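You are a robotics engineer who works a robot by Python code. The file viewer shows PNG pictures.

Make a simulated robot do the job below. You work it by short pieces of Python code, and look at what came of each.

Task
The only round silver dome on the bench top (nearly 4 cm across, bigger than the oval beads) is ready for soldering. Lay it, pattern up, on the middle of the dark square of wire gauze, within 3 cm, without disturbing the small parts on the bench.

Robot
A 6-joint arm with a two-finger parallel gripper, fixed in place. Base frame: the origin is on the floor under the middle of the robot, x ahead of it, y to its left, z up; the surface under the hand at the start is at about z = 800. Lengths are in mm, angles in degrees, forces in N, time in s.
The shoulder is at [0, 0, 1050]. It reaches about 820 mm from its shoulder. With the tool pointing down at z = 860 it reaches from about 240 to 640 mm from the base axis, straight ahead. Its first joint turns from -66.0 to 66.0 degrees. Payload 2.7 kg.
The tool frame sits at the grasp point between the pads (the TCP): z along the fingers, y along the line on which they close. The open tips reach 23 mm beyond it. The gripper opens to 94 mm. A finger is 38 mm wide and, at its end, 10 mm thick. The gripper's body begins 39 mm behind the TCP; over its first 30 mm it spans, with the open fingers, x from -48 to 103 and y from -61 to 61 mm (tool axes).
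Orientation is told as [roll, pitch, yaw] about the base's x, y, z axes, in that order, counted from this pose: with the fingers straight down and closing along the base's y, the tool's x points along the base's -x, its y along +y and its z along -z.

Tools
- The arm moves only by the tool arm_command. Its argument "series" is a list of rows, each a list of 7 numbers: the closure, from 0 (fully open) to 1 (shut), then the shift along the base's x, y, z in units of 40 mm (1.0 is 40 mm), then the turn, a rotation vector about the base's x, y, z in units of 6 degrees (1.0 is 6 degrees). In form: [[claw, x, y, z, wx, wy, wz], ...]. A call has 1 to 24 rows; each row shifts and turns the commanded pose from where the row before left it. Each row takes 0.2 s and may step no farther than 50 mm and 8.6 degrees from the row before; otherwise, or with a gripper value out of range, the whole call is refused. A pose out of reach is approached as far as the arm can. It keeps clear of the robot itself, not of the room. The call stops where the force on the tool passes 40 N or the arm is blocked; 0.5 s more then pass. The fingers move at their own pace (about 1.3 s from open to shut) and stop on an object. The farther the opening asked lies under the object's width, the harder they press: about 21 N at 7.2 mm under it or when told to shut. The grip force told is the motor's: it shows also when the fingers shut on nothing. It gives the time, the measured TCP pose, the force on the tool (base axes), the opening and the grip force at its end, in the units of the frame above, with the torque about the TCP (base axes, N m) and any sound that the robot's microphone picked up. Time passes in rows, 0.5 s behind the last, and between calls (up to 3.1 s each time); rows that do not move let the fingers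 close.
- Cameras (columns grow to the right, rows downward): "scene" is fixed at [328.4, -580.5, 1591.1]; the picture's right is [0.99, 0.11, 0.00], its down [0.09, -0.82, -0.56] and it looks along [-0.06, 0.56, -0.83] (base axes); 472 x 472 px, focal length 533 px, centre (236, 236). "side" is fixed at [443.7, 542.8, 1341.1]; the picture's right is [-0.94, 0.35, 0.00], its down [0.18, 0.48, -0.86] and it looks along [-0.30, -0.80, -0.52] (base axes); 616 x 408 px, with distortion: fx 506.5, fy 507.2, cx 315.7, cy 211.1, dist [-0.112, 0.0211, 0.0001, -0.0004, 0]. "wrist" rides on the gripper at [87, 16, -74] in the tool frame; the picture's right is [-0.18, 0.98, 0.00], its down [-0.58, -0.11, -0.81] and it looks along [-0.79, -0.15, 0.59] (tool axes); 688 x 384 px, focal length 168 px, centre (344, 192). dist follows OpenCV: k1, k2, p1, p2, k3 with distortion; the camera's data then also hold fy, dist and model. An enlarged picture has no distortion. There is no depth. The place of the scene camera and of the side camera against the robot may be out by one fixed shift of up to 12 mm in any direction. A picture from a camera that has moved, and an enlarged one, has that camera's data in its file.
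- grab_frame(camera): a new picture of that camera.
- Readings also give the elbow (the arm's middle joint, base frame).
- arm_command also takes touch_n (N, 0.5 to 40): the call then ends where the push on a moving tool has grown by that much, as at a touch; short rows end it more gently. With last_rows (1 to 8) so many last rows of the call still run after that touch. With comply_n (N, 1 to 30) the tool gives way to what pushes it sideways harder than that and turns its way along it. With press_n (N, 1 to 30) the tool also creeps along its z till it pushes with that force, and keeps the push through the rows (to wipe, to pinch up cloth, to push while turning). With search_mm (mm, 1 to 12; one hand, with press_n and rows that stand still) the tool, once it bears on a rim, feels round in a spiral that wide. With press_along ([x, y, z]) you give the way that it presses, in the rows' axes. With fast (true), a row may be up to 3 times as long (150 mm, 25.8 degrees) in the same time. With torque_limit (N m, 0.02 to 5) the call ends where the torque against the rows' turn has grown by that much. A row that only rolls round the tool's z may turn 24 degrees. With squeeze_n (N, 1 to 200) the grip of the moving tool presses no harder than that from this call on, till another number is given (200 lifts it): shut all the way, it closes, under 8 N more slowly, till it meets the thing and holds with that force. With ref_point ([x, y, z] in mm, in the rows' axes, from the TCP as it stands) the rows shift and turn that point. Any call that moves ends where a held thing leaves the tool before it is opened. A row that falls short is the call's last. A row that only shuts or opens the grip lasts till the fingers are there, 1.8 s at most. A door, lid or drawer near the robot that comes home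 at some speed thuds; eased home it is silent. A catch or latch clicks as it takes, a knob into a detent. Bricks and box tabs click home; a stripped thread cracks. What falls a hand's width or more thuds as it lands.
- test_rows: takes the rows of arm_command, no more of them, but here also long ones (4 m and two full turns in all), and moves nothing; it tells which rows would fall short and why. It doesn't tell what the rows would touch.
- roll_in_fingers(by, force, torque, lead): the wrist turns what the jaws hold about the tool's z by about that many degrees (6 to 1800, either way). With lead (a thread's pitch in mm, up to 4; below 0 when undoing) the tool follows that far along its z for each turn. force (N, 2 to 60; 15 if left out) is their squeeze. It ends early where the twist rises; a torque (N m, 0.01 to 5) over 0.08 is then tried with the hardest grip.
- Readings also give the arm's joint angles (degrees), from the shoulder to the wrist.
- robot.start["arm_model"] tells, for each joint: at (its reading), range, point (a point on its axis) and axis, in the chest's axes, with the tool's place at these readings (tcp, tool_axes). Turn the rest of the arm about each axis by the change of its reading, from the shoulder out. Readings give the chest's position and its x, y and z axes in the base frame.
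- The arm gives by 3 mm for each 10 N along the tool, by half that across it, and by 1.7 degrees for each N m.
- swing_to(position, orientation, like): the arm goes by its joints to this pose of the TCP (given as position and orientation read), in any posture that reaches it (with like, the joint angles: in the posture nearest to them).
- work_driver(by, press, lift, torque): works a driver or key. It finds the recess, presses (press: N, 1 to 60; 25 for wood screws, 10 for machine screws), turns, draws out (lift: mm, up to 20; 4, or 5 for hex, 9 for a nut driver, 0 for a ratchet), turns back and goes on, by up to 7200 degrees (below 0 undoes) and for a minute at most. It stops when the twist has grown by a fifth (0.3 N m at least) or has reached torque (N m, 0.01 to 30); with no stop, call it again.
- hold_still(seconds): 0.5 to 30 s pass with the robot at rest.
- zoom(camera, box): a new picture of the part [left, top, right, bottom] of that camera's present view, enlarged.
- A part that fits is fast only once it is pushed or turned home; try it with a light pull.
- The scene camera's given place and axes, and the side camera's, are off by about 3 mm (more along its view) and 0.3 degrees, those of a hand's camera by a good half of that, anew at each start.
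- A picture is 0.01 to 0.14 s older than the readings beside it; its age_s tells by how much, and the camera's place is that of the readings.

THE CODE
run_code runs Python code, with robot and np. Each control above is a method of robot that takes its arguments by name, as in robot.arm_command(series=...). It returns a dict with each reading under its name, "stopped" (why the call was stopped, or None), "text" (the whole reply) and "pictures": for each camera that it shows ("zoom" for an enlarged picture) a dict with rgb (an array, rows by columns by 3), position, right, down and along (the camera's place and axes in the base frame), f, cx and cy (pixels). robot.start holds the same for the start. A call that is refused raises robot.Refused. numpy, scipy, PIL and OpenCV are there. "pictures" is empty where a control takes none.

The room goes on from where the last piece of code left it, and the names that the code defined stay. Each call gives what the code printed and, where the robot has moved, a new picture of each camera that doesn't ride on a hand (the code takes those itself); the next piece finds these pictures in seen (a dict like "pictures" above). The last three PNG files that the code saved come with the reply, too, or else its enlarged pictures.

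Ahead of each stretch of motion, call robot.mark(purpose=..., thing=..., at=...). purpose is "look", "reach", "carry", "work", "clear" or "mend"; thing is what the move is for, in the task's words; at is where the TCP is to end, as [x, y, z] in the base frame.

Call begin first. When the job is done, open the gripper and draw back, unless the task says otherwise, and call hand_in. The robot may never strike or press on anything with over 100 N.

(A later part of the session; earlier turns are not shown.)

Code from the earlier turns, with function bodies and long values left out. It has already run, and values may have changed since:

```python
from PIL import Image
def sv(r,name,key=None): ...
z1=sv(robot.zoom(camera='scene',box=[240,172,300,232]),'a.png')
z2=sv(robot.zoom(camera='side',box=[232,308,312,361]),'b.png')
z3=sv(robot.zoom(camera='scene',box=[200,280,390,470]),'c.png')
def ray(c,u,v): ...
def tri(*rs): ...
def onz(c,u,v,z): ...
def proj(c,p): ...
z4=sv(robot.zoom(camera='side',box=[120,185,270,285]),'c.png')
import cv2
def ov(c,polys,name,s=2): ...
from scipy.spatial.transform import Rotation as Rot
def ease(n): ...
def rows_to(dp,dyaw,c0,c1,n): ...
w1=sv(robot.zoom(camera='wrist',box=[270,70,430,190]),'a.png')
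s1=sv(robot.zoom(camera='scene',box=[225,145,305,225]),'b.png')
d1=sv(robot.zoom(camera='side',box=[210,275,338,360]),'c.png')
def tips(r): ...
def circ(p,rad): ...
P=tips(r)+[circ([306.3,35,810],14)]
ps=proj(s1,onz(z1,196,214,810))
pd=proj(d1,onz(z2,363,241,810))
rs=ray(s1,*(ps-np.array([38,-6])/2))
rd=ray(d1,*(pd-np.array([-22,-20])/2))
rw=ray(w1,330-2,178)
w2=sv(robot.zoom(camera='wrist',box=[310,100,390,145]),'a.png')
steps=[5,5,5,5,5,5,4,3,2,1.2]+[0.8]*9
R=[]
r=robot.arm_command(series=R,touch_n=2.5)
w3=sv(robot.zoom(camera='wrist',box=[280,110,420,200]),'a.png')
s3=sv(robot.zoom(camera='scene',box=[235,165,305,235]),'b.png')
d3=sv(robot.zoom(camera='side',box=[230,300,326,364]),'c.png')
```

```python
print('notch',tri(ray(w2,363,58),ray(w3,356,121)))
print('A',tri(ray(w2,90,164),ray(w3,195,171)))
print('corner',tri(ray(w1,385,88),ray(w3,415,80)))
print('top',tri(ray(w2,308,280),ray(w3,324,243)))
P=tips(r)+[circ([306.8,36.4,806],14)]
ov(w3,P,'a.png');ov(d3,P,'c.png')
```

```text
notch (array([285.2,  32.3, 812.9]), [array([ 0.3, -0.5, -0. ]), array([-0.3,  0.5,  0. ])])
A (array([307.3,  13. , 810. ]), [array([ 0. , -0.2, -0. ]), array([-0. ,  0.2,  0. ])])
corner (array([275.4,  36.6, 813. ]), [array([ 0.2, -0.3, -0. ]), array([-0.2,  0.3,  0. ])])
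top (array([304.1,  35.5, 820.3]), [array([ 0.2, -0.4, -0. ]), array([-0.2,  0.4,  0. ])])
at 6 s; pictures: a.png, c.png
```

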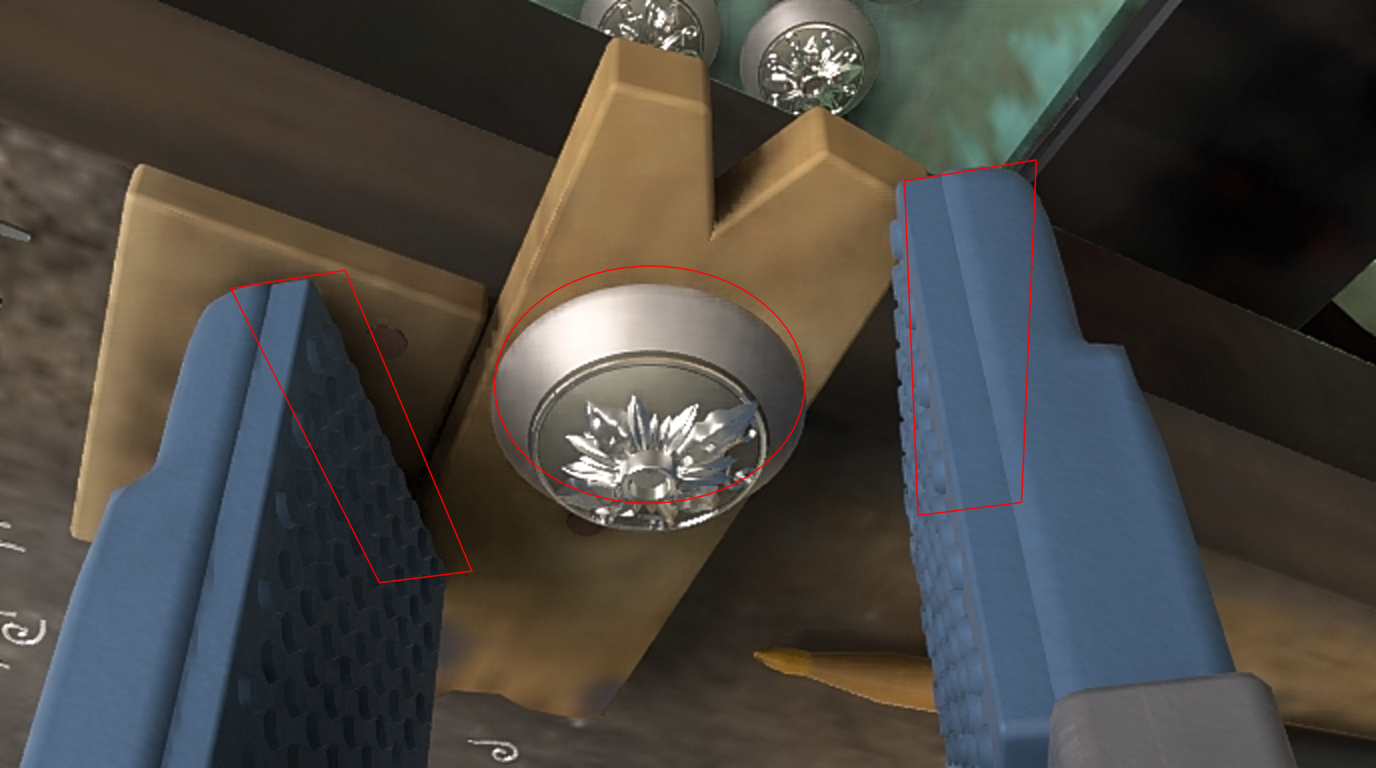

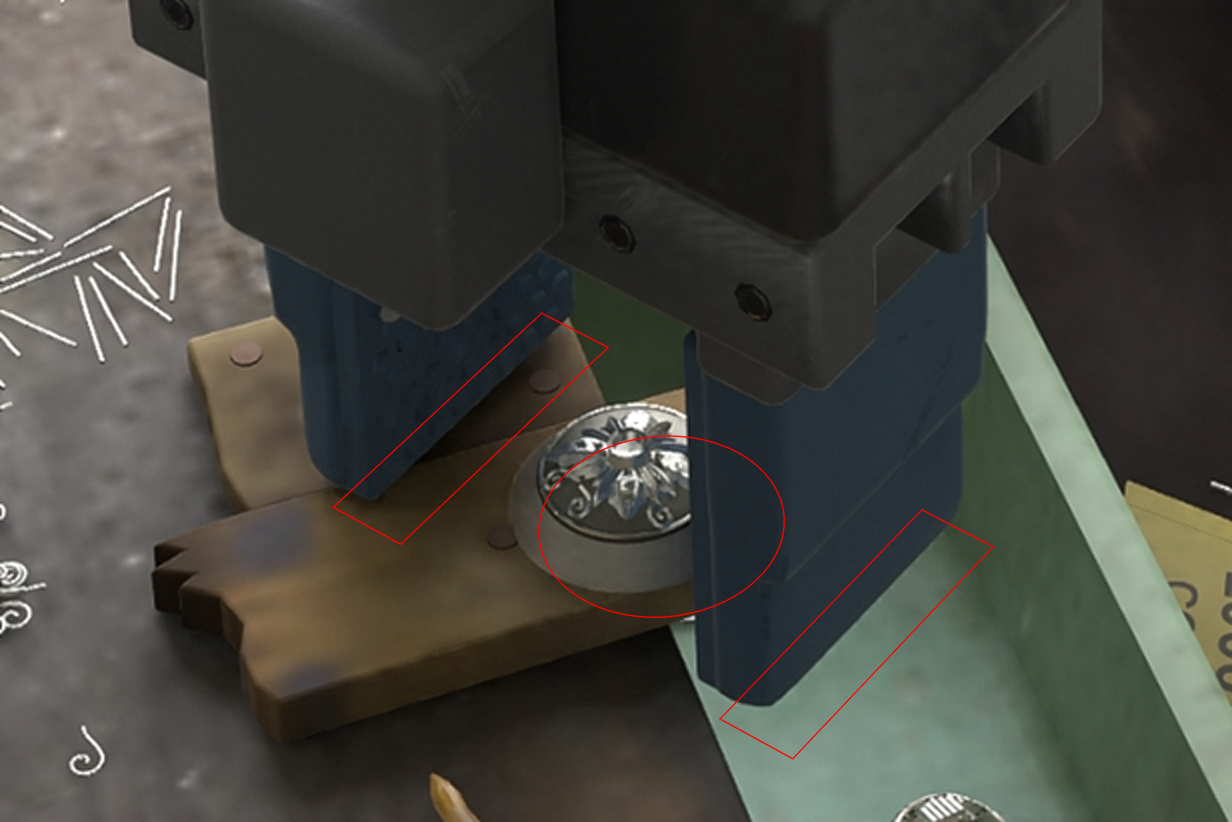

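```python
s4=sv(robot.zoom(camera='scene',box=[242,178,290,226]),'b.png')
d4=sv(robot.zoom(camera='side',box=[242,316,308,360]),'c.png')
Rm=Rot.from_euler('z',35,degrees=True).as_matrix()
for hw,h in [(19,22.8),(18.5,23.5),(18,23.5)]:
    o1,e1=ray(s3,103,198);o2,e2=ray(d3,186.5,249.5)
    v=Rm@np.array([-hw,h,0])
    print(hw,h,tri((o1-v,e1),(o2+v,e2)))
    o1,e1=ray(s1,147.5,207);o2,e2=ray(d1,226.5,201.5)
    print('  hover',tri((o1-v,e1),(o2+v,e2)))
print(w1['position'],w2['position'],w3['position'])
```

```text
19 22.8 (array([311.3,  34.5, 811.8]), [array([-2.2,  0.2,  0.3]), array([ 2.2, -0.2, -0.3])])
  hover (array([310.7,  33.7, 853.6]), [array([-1.5,  0.1,  0.2]), array([ 1.5, -0.1, -0.2])])
18.5 23.5 (array([311.2,  34.4, 810.9]), [array([-2.2,  0.2,  0.3]), array([ 2.2, -0.2, -0.3])])
  hover (array([310.5,  33.6, 852.8]), [array([-1.6,  0.1,  0.2]), array([ 1.6, -0.1, -0.2])])
18 23.5 (array([311.2,  34.4, 810.5]), [array([-1.9,  0.2,  0.2]), array([ 1.9, -0.2, -0.2])])
  hover (array([310.5,  33.5, 852.4]), [array([-1.2,  0.1,  0.2]), array([ 1.2, -0.1, -0.2])])
[225.7  -0.7 946.1] [225.7  -0.7 946.1] [226.6  -0.8 904.6]
at 6 s; pictures: b.png, c.png
```

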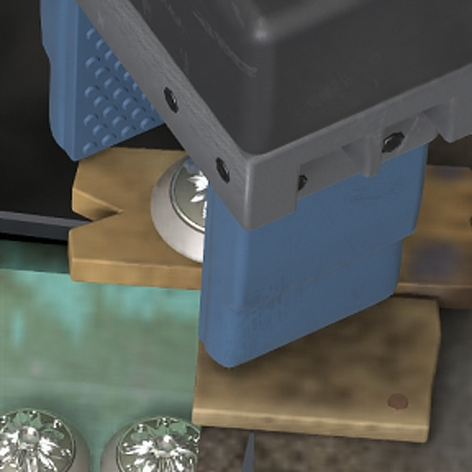

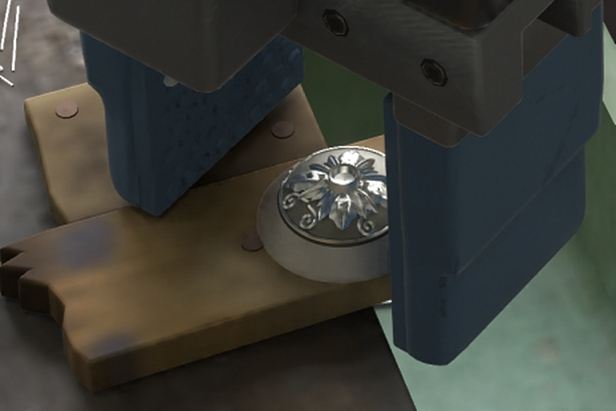

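```python
robot.mark(purpose='reach',thing='round silver dome',at=[306.8,36.4,829.6])
r=robot.arm_command(series=[[1,0,0,0,0,0,0]],squeeze_n=9);print(r['text'])
w5=sv(robot.zoom(camera='wrist',box=[280,110,420,200]),'a.png')
d5=sv(robot.zoom(camera='side',box=[230,300,326,364]),'c.png')
G=[]
for s,d in [((128,72),(520,292)),((408,140),(94,338)),((413,415),(68,134)),((26,378),(501,78))]:
    p=tri(ray(z3,*s),ray(z4,*d));print(p);G.append(p[0])
print(np.mean(G,0))
```

```text
time: 8.3
position: [306.4, 36.3, 832.4]
orientation: [-0.2, -0.2, 35.0]
force: [-0.5, 0.7, 8.2]
mean force: [-0.16, -0.1, 1.93]
ft_torque: [0.02, 0.01, 0.01]
width: 24.7
gripper_force: 7.3
joint angles: [-15.8, 32.2, 0.0, 132.9, -0.4, 14.7, -18.7]
elbow: [187.6, 53.9, 1302.4]
joints allow a turn about the tool's z of: [190.0, -150.0]
chest position: [-1.3, -0.3, 1049.6]
chest axes: [[1.0, 0.0, 0.0001], [0.0, 1.0, 0.0], [-0.0001, 0.0, 1.0]]
(array([ 306.6, -187.6,  801. ]), [array([-3.1,  0.4,  0.3]), array([ 3.1, -0.4, -0.3])])
(array([ 487.8, -217.1,  803.6]), [array([-3.9,  0.3, -0.7]), array([ 3.9, -0.3,  0.7])])
(array([ 486.8, -386.4,  808.2]), [array([-3.1,  0.2, -0.6]), array([ 3.1, -0.2,  0.6])])
(array([ 267.3, -387.3,  794.3]), [array([-2.1,  0.3,  0.2]), array([ 2.1, -0.3, -0.2])])
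[ 387.1 -294.6  801.8]
at 8 s; pictures: scene, side, a.png, c.png
```

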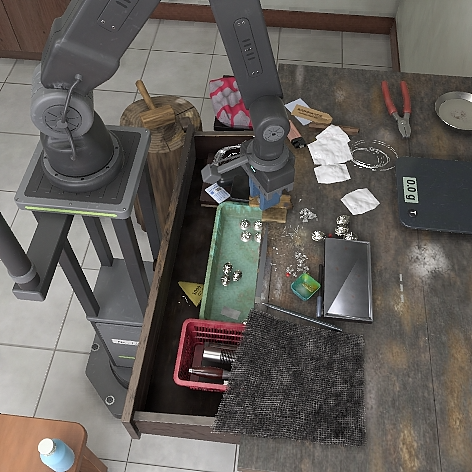

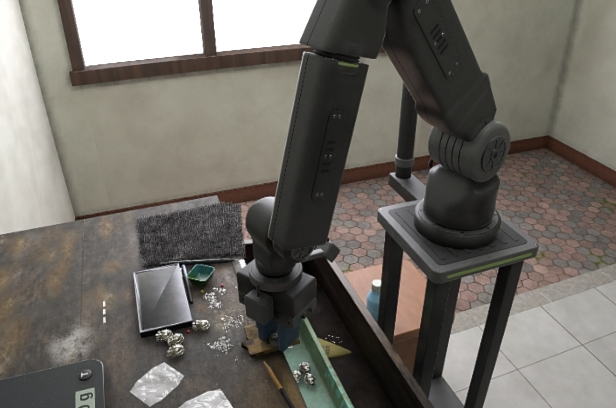

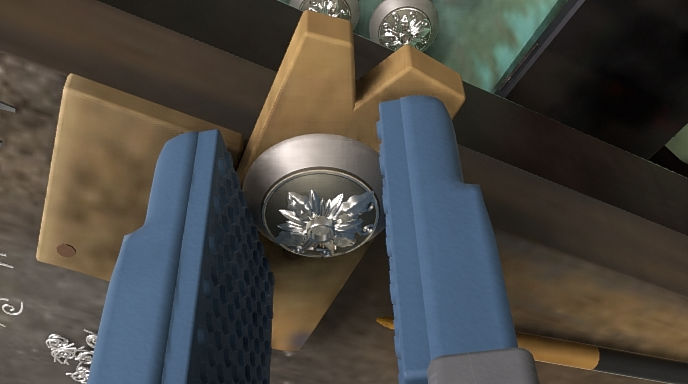

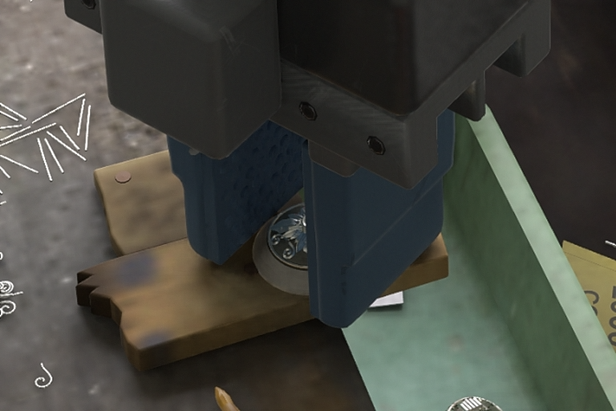

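```python
def rect(c,z,cx,cy,half=32,s=14):
    n=2*half*s
    xs=cx+(np.arange(n)-n/2)/s;ys=cy-(np.arange(n)-n/2)/s
    X,Y=np.meshgrid(xs,ys);uv=proj(c,np.stack([X,Y,0*X+z],-1)).astype(np.float32)
    im=cv2.remap(np.ascontiguousarray(c['rgb']),uv[...,0]-0.5,uv[...,1]-0.5,cv2.INTER_CUBIC)
    return im
Image.fromarray(rect(w2,806.5,306,35)).save('a.png')
Image.fromarray(rect(z1,810,313,35)).save('b.png')
Image.fromarray(rect(z2,810,310,35)).save('c.png')
```

```text
at 8 s; pictures: a.png, b.png, c.png
```

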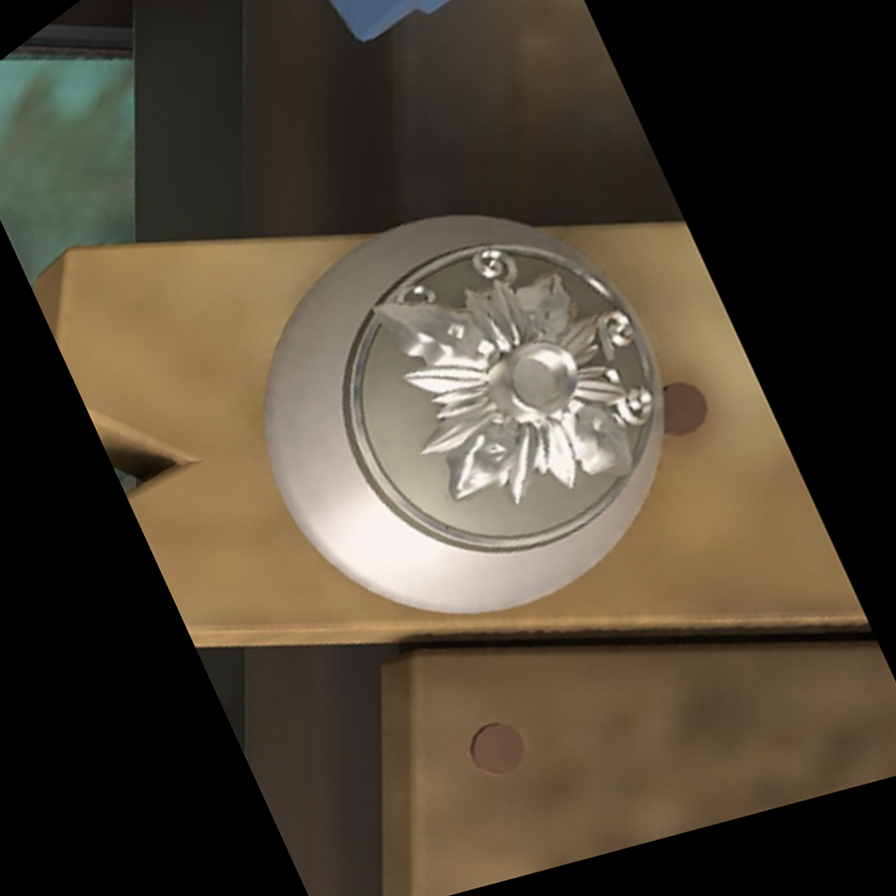

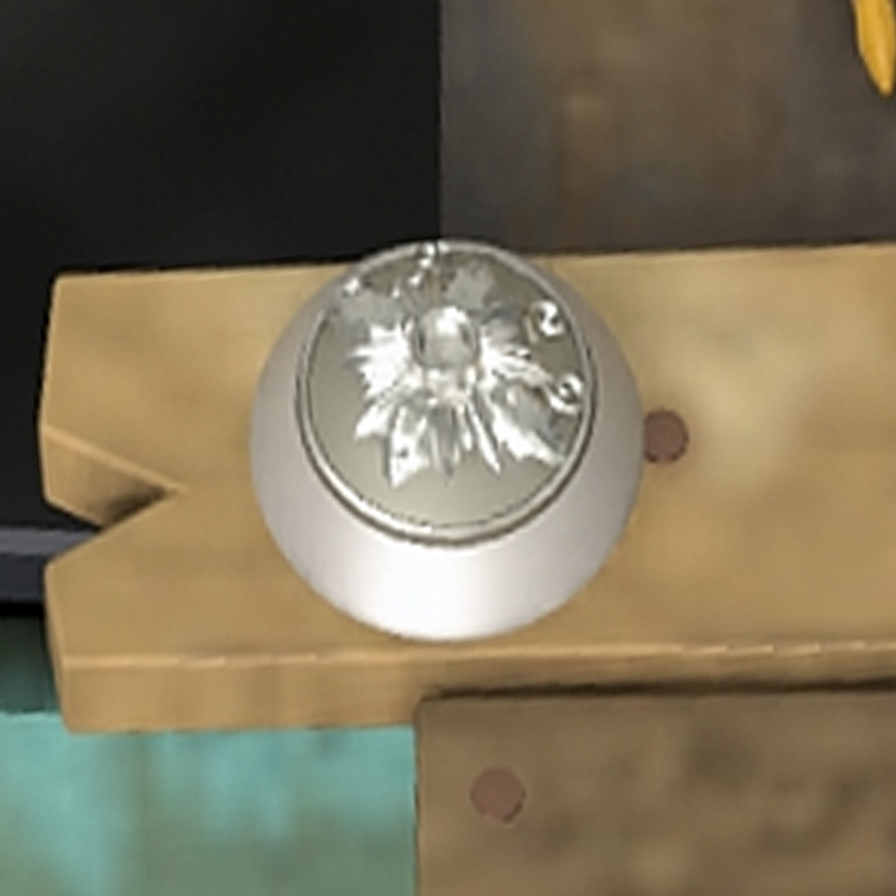

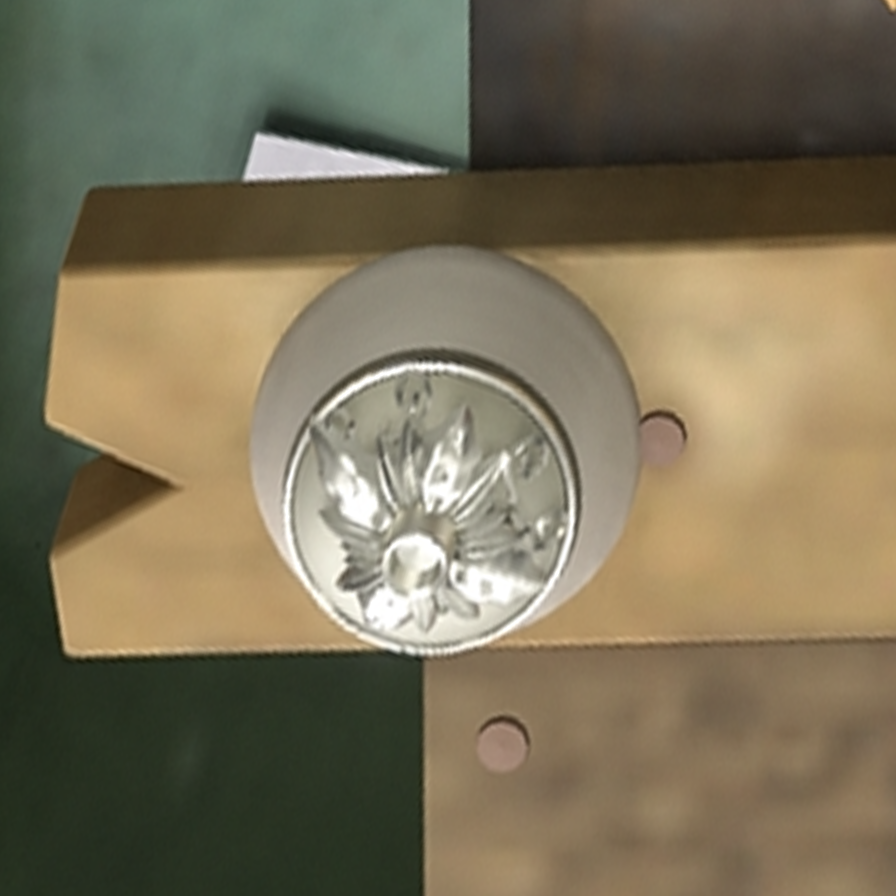

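```python
w6=sv(robot.zoom(camera='wrist',box=[305,130,395,180]),'a.png')
s6=sv(robot.zoom(camera='scene',box=[242,178,290,226]),'b.png')
rr=robot.zoom(camera='side',box=[242,316,308,360]);d6=sv(rr,'c.png');print(rr['text'],w6['position'])
```

```text
9.08 times; it has an f, cx and cy of its own [226.4  -0.8 906.1]
at 8 s; pictures: a.png, b.png, c.png
```

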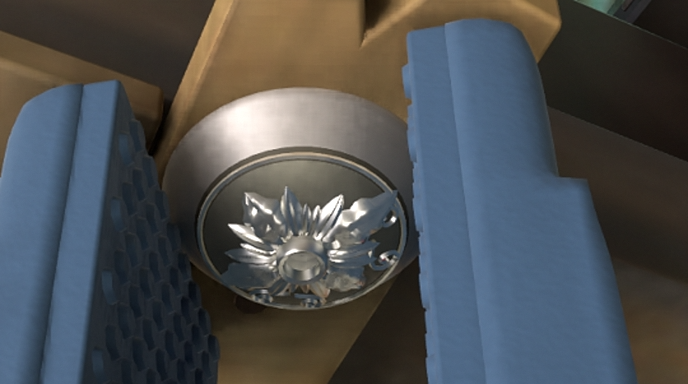

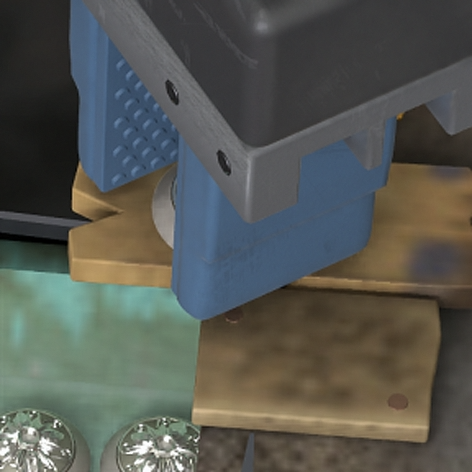

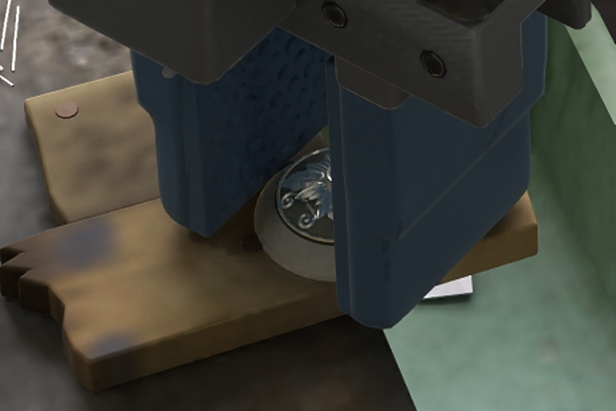

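```python
robot.mark(purpose='mend',thing='round silver dome',at=[297.5,36.4,828])
R=[[0.57,0,0,0,0,0,0]]+rows_to([-9.2,0,0],-33.45,0.57,0.57,6)
R[1][3]=2/40;R[2][3]=1/40
r=robot.arm_command(series=R);print(r['text'])
w7=sv(robot.zoom(camera='wrist',box=[280,110,420,200]),'a.png')
s7=sv(robot.zoom(camera='scene',box=[232,170,292,230]),'b.png')
d7=sv(robot.zoom(camera='side',box=[236,306,326,366]),'c.png')
```

```text
time: 11.3
position: [297.0, 35.2, 834.1]
orientation: [0.0, 0.1, 1.6]
force: [-0.9, 0.0, -0.5]
ft_torque: [0.02, -0.01, -0.02]
width: 40.8
gripper_force: 0.1
joint angles: [-16.3, 31.3, 0.0, 134.5, 0.0, 14.3, 14.7]
elbow: [183.6, 51.6, 1307.2]
joints allow a turn about the tool's z of: [160.0, -190.0]
chest position: [-1.2, -0.3, 1049.6]
chest axes: [[1.0, 0.0, 0.0], [0.0, 1.0, 0.0], [0.0, 0.0, 1.0]]
at 11 s; pictures: scene, side, a.png, b.png, c.png
```

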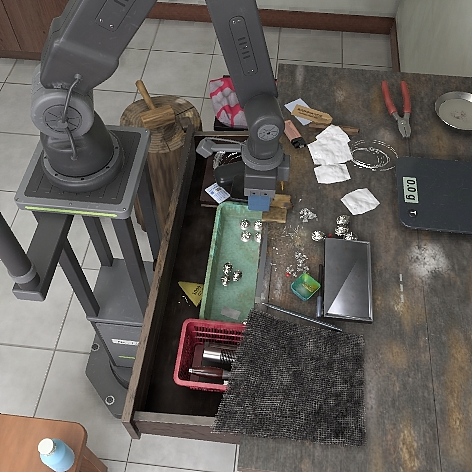

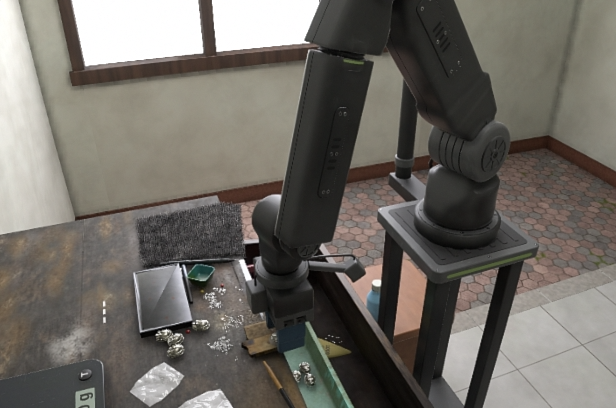

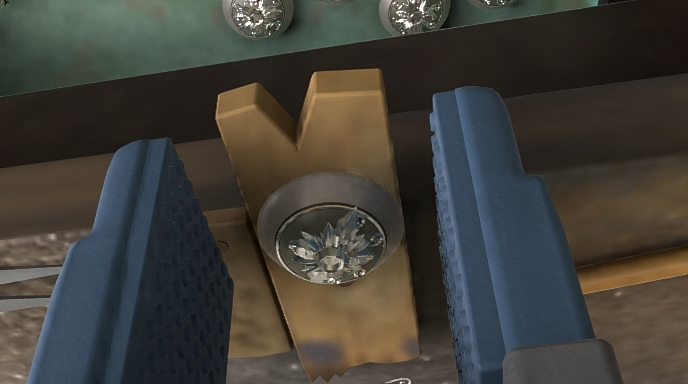

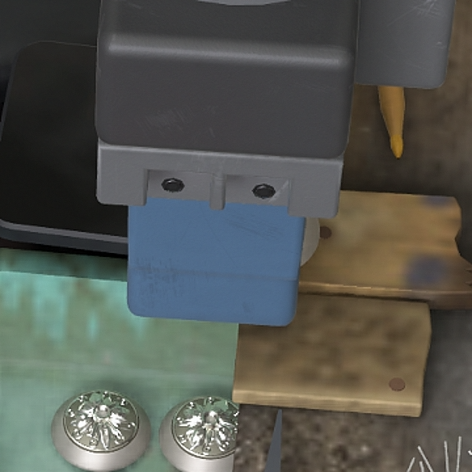

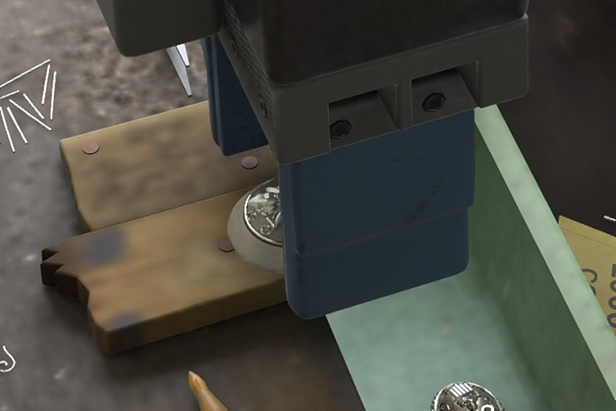

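```python
zc=w7['position'][2];print(w7['position'])
Image.fromarray(rect(w7,zc-73.6-23,298,35)).save('a.png')
Image.fromarray(rect(w7,zc-73.6-23-3.8,298,35)).save('b.png')
```

```text
[211.   50.  907.4]
at 11 s; pictures: a.png, b.png
```

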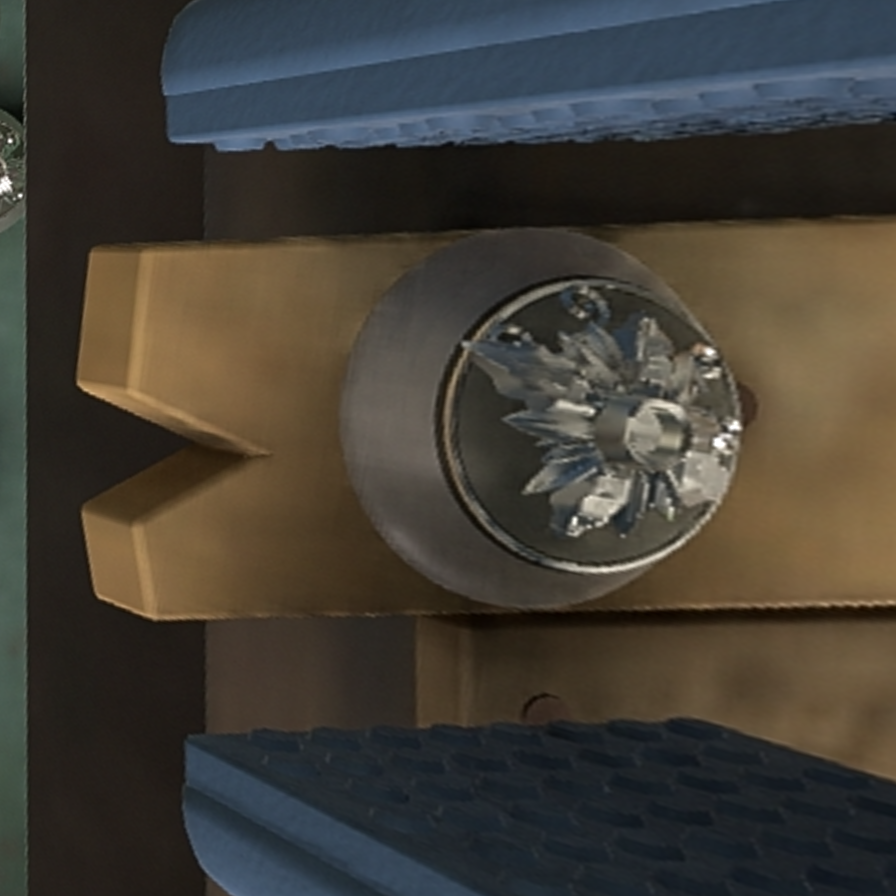

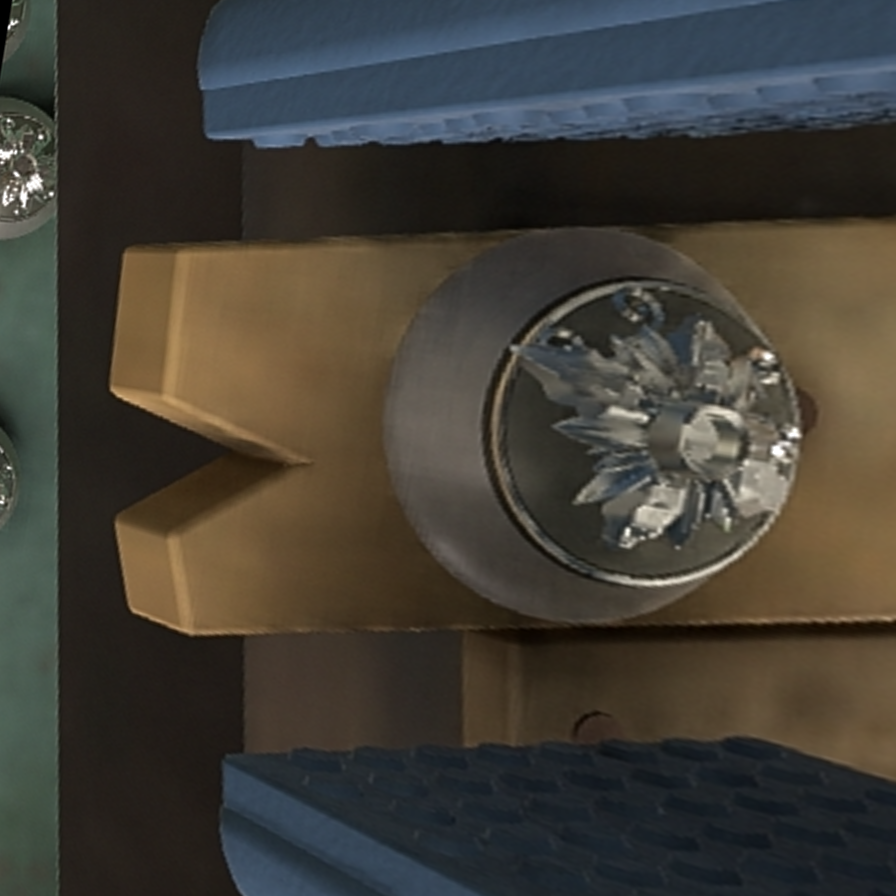

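```python
R=[[0.57,0,0,-s/40,0,0,0] for s in [1.5,1.5,1,0.8,0.6,0.6,0.6,0.6,0.6,0.6]]
r=robot.arm_command(series=R,touch_n=2.5);print(r['text'])
w8=sv(robot.zoom(camera='wrist',box=[280,110,420,200]),'a.png')
d8=sv(robot.zoom(camera='side',box=[236,306,326,366]),'c.png')
zc=w8['position'][2];print(w8['position'])
Image.fromarray(rect(w8,zc-73.6-23,298,35)).save('b.png')
```

```text
time: 13.6
position: [297.6, 36.0, 828.4]
orientation: [0.0, 0.1, 1.7]
force: [0.6, -1.0, 0.4]
ft_torque: [0.01, -0.01, 0.01]
width: 40.8
gripper_force: 0.1
joint angles: [-16.3, 32.4, 0.0, 134.4, 0.0, 13.3, 14.6]
elbow: [187.2, 56.5, 1305.3]
joints allow a turn about the tool's z of: [160.0, -190.0]
chest position: [-1.2, -0.3, 1049.6]
chest axes: [[1.0, 0.0, 0.0], [0.0, 1.0, 0.0], [0.0, 0.0, 1.0]]
stopped in row 9: the force on the tool changed by as much as was asked; the commanded pose now lies on the row's line, as far along as the tool got
[210.   49.6 902.9]
at 14 s; pictures: scene, side, a.png, c.png, b.png
```

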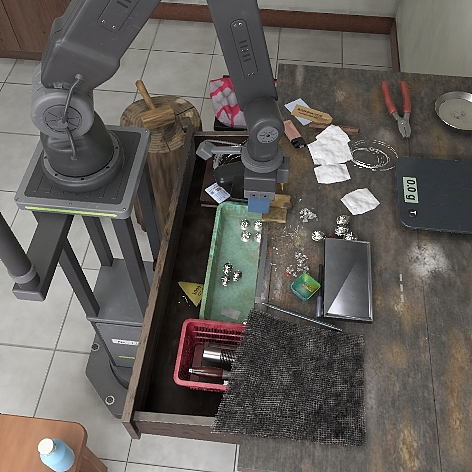

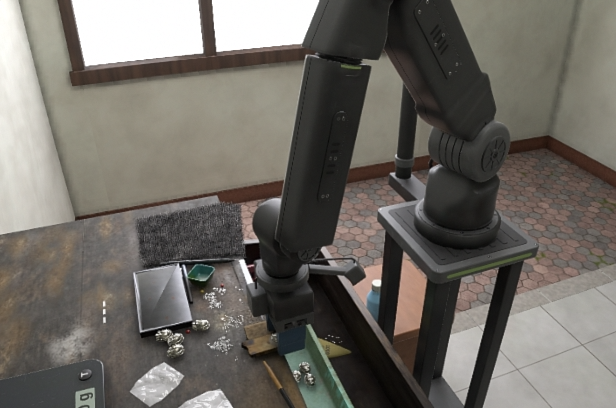

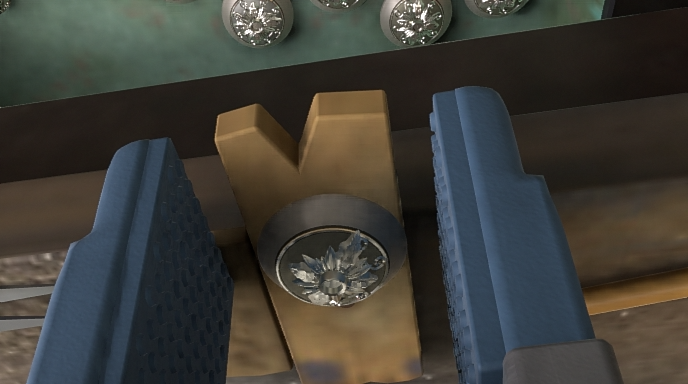

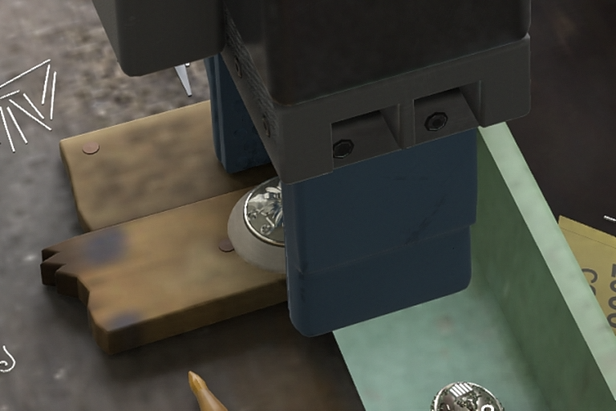

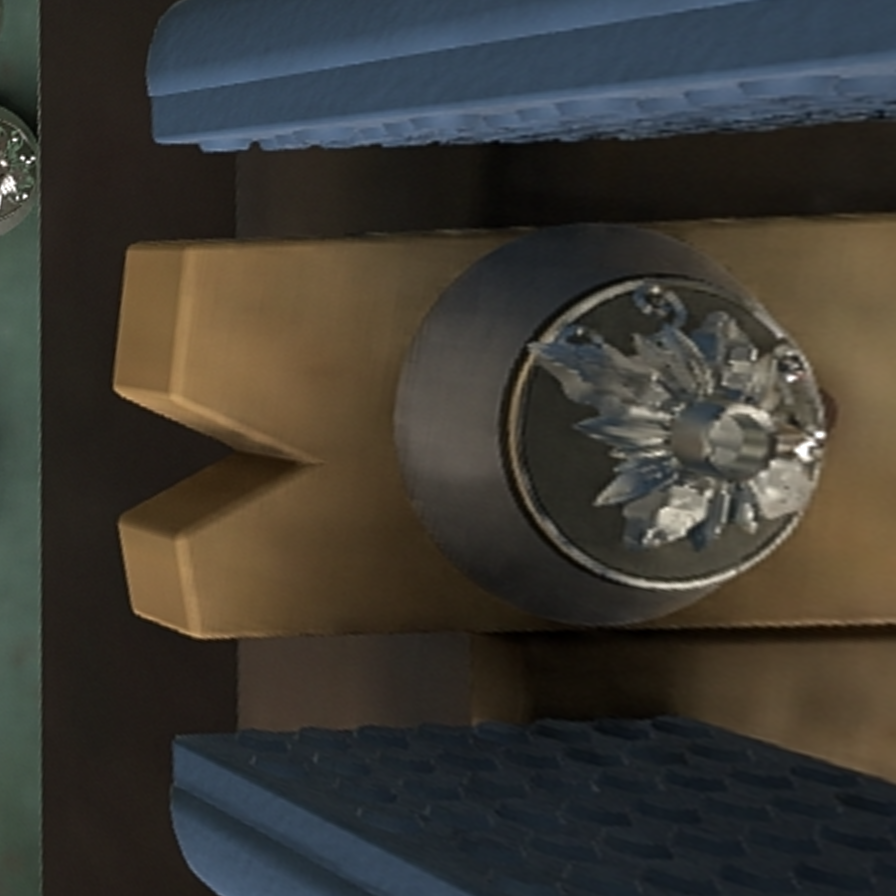

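```python
r=robot.arm_command(series=[[1,0,0,0,0,0,0]],squeeze_n=7);print(r['text'])
w9=sv(robot.zoom(camera='wrist',box=[280,110,420,200]),'a.png')
d9=sv(robot.zoom(camera='side',box=[236,306,326,366]),'c.png')
zc=w9['position'][2];print(w9['position'])
Image.fromarray(rect(w9,zc-73.6-23,298,35)).save('b.png')
```

```text
time: 15.2
position: [299.0, 35.7, 827.3]
orientation: [-0.1, 0.1, 1.7]
force: [0.6, 0.1, -0.4]
mean force: [-0.08, -0.11, -0.01]
ft_torque: [0.01, -0.02, 0.01]
width: 28.8
gripper_force: 5.8
joint angles: [-16.2, 32.4, 0.0, 134.2, -0.2, 13.4, 14.7]
elbow: [189.0, 57.3, 1301.4]
joints allow a turn about the tool's z of: [160.0, -190.0]
chest position: [-1.2, -0.3, 1049.6]
chest axes: [[1.0, 0.0, 0.0], [0.0, 1.0, 0.0], [0.0, 0.0, 1.0]]
[211.3  50.1 903.3]
at 15 s; pictures: scene, side, a.png, c.png, b.png
```

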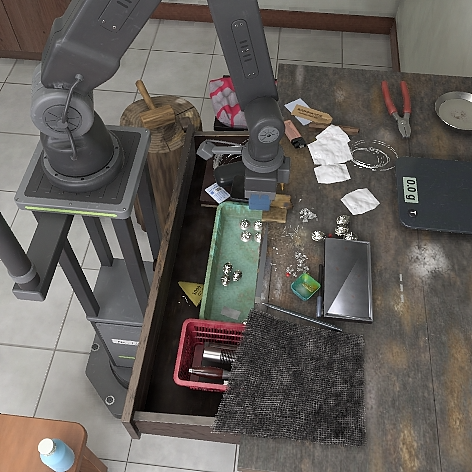

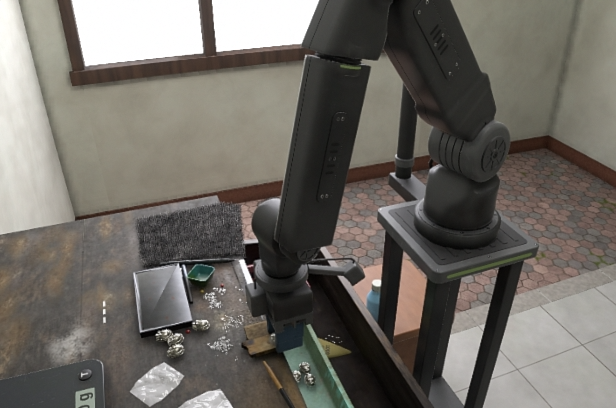

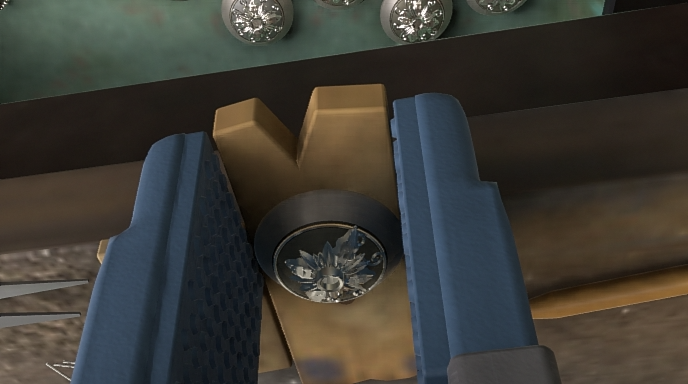

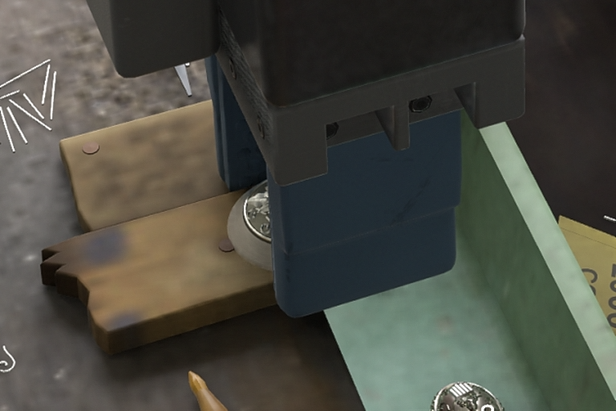

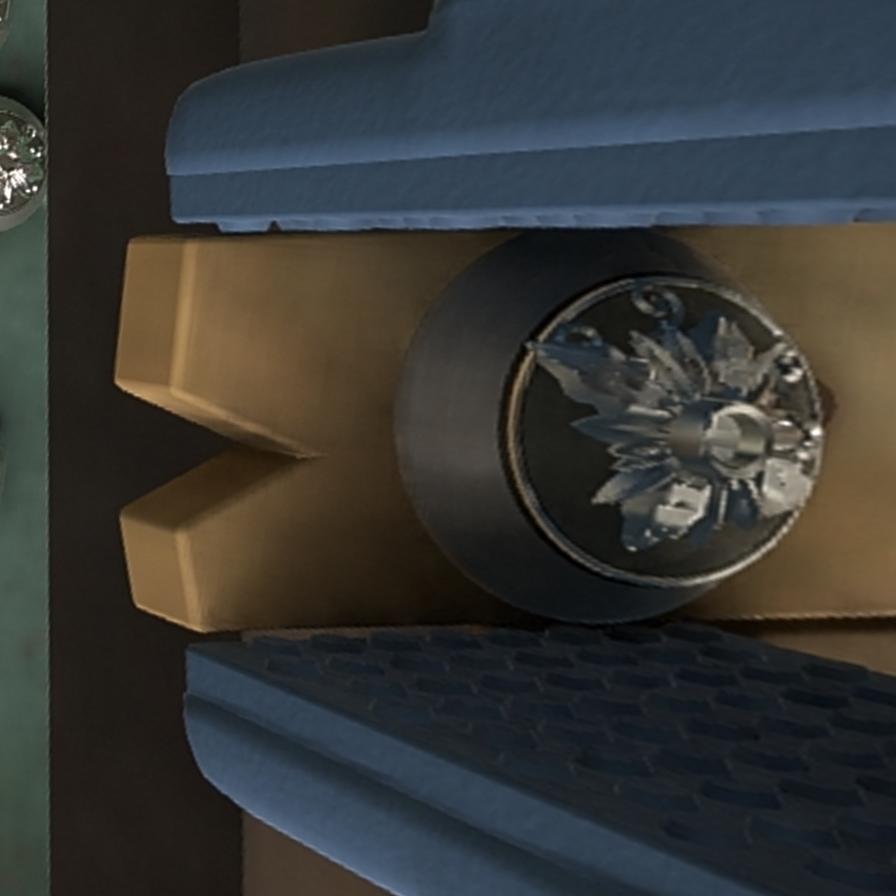

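```python
robot.mark(purpose='carry',thing='round silver dome',at=[298,36,837])
R=[[1,0,0,s/40,0,0,0] for s in [0.6,0.8,1,1,1,1.2,1.4,1.5]]
r=robot.arm_command(series=R);print(r['text'])
w10=sv(robot.zoom(camera='wrist',box=[280,110,420,200]),'a.png')
d10=sv(robot.zoom(camera='side',box=[236,306,326,366]),'c.png')
s10=sv(robot.zoom(camera='scene',box=[232,170,292,230]),'b.png')
```

```text
time: 17.2
position: [297.8, 36.8, 836.3]
orientation: [0.0, -0.2, 1.6]
force: [-0.4, 0.3, -0.7]
ft_torque: [0.0, -0.03, 0.02]
width: 22.4
gripper_force: 0.0
joint angles: [-16.4, 30.6, 0.0, 134.8, -0.4, 14.4, 15.1]
elbow: [179.3, 51.4, 1311.6]
joints allow a turn about the tool's z of: [160.0, -190.0]
chest position: [-1.2, -0.3, 1049.6]
chest axes: [[1.0, 0.0, 0.0], [0.0, 1.0, 0.0], [0.0, 0.0, 1.0]]
stopped in row 8: the held thing left the tool; the commanded pose is now the measured one
at 18 s; pictures: scene, side, a.png, c.png, b.png
```

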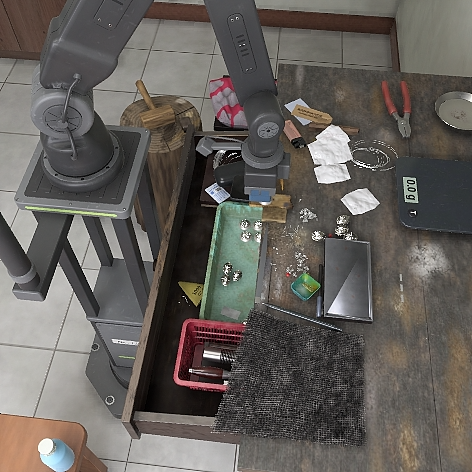

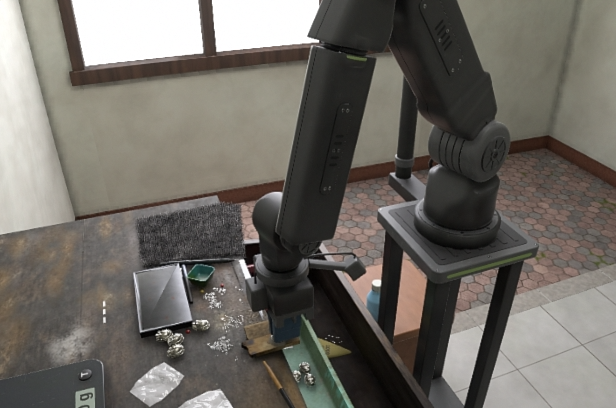

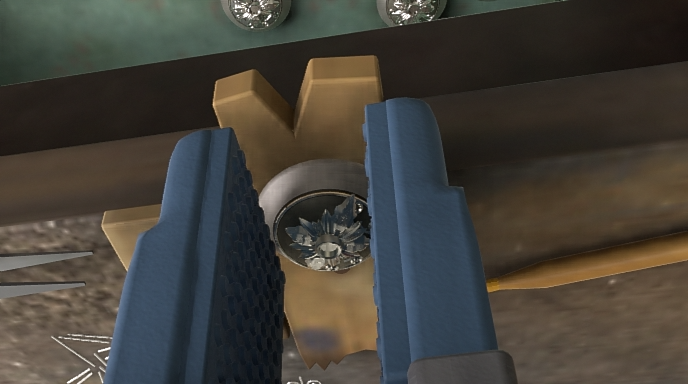

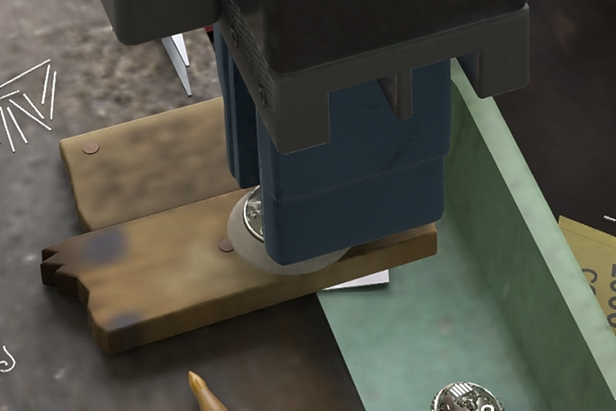

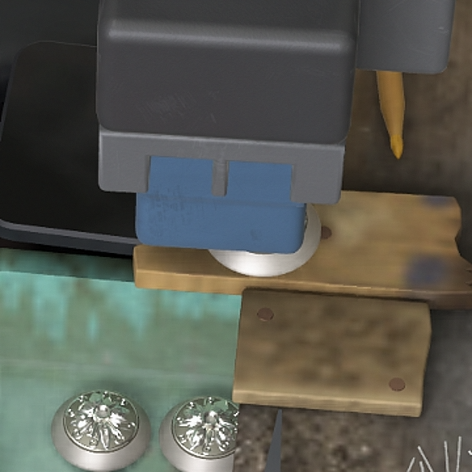

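```python
Rh=Rot.from_euler('z',1.6,degrees=True).as_matrix();Oh=np.array([297.05,36.1,810.8])
def handcam(c):
    d=dict(c);d['position']=Rh.T@(w7['position']-Oh)
    for k in('right','down','along'): d[k]=Rh.T@w7[k]
    return d
h10=handcam(w10)
print('board corners at several heights; true spacing from w8')
h8=handcam(w8);h7=handcam(w7)
for nm,h,pts,zs in [('w7',h7,[(217,120),(383,89)],[-3,-3.5]),('w8',h8,[(216,142),(389,112)],[2,1.5]),('w10',h10,[(215,105),(380,75)],[-5,-6,-7])]:
    for z in zs:
        p=[onz(h,*q,z) for q in pts];print(nm,z,p,np.linalg.norm(p[0]-p[1]).round(2))
print('tweezer tips',tri(ray(z1,217,393),ray(z2,243,93)),tri(ray(z1,217,393),ray(z2,241,60)))
print('block corners',tri(ray(z1,171,370),ray(z2,306,88)),tri(ray(z1,358,385),ray(z2,96,144)))
Image.fromarray(rect(h10,-6,0,0)).save('a.png')
t=sv(robot.zoom(camera='side',box=[215,255,305,335]),'b.png')
```

```text
board corners at several heights; true spacing from w8
w7 -3 [array([-18.1, -13.5,  -3. ]), array([-18.8,  13.8,  -3. ])] 27.33
w7 -3.5 [array([-17.8, -13.7,  -3.5]), array([-18.4,  13.8,  -3.5])] 27.47
w8 2 [array([-17.6, -13.4,   2. ]), array([-18. ,  14.4,   2. ])] 27.79
w8 1.5 [array([-17.2, -13.6,   1.5]), array([-17.6,  14.4,   1.5])] 27.94
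w10 -5 [array([-19.6, -13.6,  -5. ]), array([-20. ,  13.6,  -5. ])] 27.16
w10 -6 [array([-18.9, -13.9,  -6. ]), array([-19.3,  13.6,  -6. ])] 27.43
w10 -7 [array([-18.3, -14.2,  -7. ]), array([-18.7,  13.5,  -7. ])] 27.69
tweezer tips (array([320.9, -14. , 807.1]), [array([-1.1,  0.1,  0.1]), array([ 1.1, -0.1, -0.1])]) (array([320.5, -17.7, 812.3]), [array([-1.5,  0.2,  0.2]), array([ 1.5, -0.2, -0.2])])
block corners (array([309.5,  -9.6, 808.4]), [array([-1.4,  0.2,  0.2]), array([ 1.4, -0.2, -0.2])]) (array([352.5,  -9.1, 808.4]), [array([-1.6,  0.2,  0.1]), array([ 1.6, -0.2, -0.1])])
at 18 s; pictures: a.png, b.png
```

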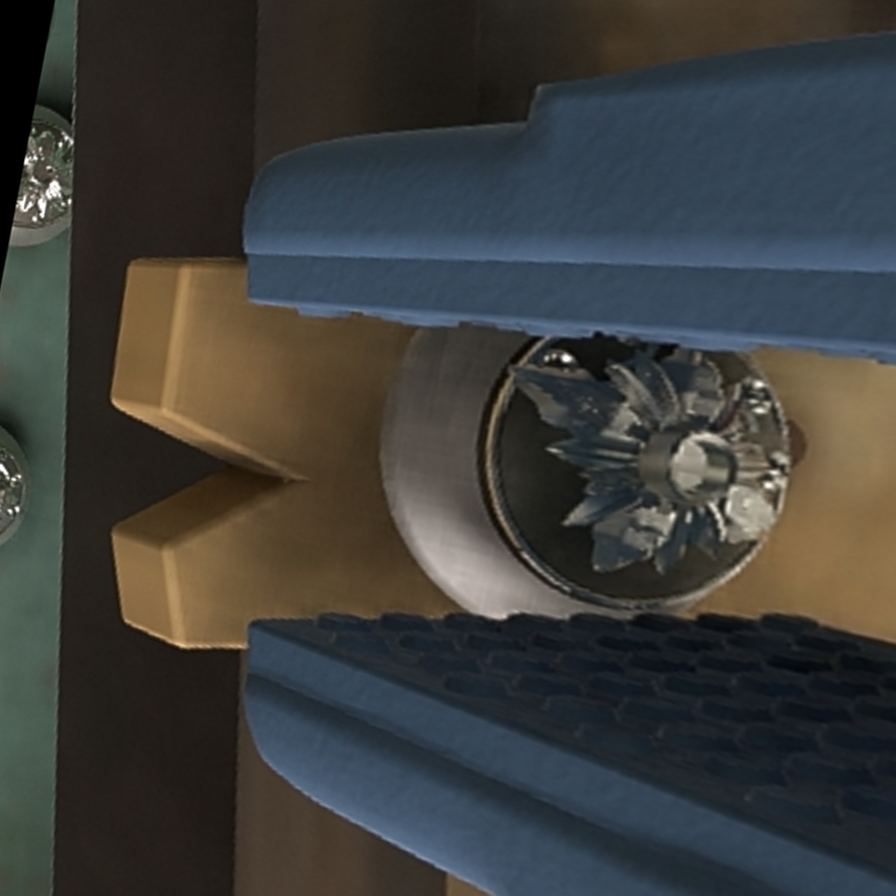

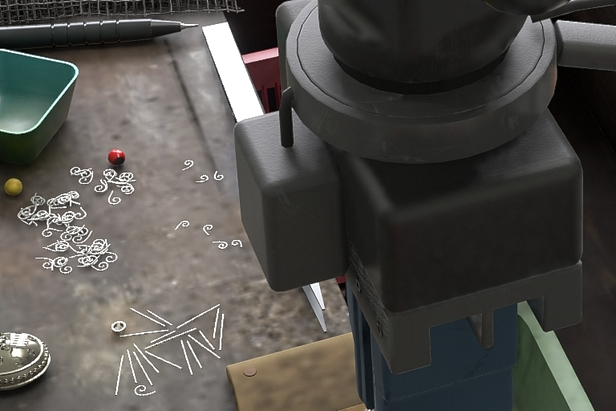

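```python
robot.mark(purpose='mend',thing='round silver dome',at=[314.6,12.5,833])
c=0.712
R=[[c,0,0,0,0,0,0]]+rows_to([9.1,0,-3.6],16.4,c,c,4)+rows_to(np.array([0.309,-0.951,0])*25,0,c,c,9)
r=robot.arm_command(series=R,touch_n=6);print(r['text'])
w11=sv(robot.zoom(camera='wrist',box=[280,110,420,200]),'a.png')
d11=sv(robot.zoom(camera='side',box=[226,296,316,356]),'c.png')
Image.fromarray(rect(handcam(w11),-2.3,0,0,half=45,s=10)).save('b.png')
```

```text
time: 21.7
position: [310.4, 27.1, 833.6]
orientation: [0.0, -0.3, 17.8]
force: [0.0, 0.9, 0.1]
ft_torque: [-0.03, -0.03, 0.02]
width: 27.4
gripper_force: 0.0
joint angles: [-13.8, 32.1, 0.0, 132.3, 0.0, 15.3, -4.0]
elbow: [188.0, 46.2, 1308.3]
joints allow a turn about the tool's z of: [170.0, -170.0]
chest position: [-1.2, -0.3, 1049.6]
chest axes: [[1.0, 0.0, 0.0], [0.0, 1.0, 0.0], [0.0, 0.0, 1.0]]
stopped in row 11: the force on the tool changed by as much as was asked; the commanded pose now lies on the row's line, as far along as the tool got
at 22 s; pictures: scene, side, a.png, c.png, b.png
```

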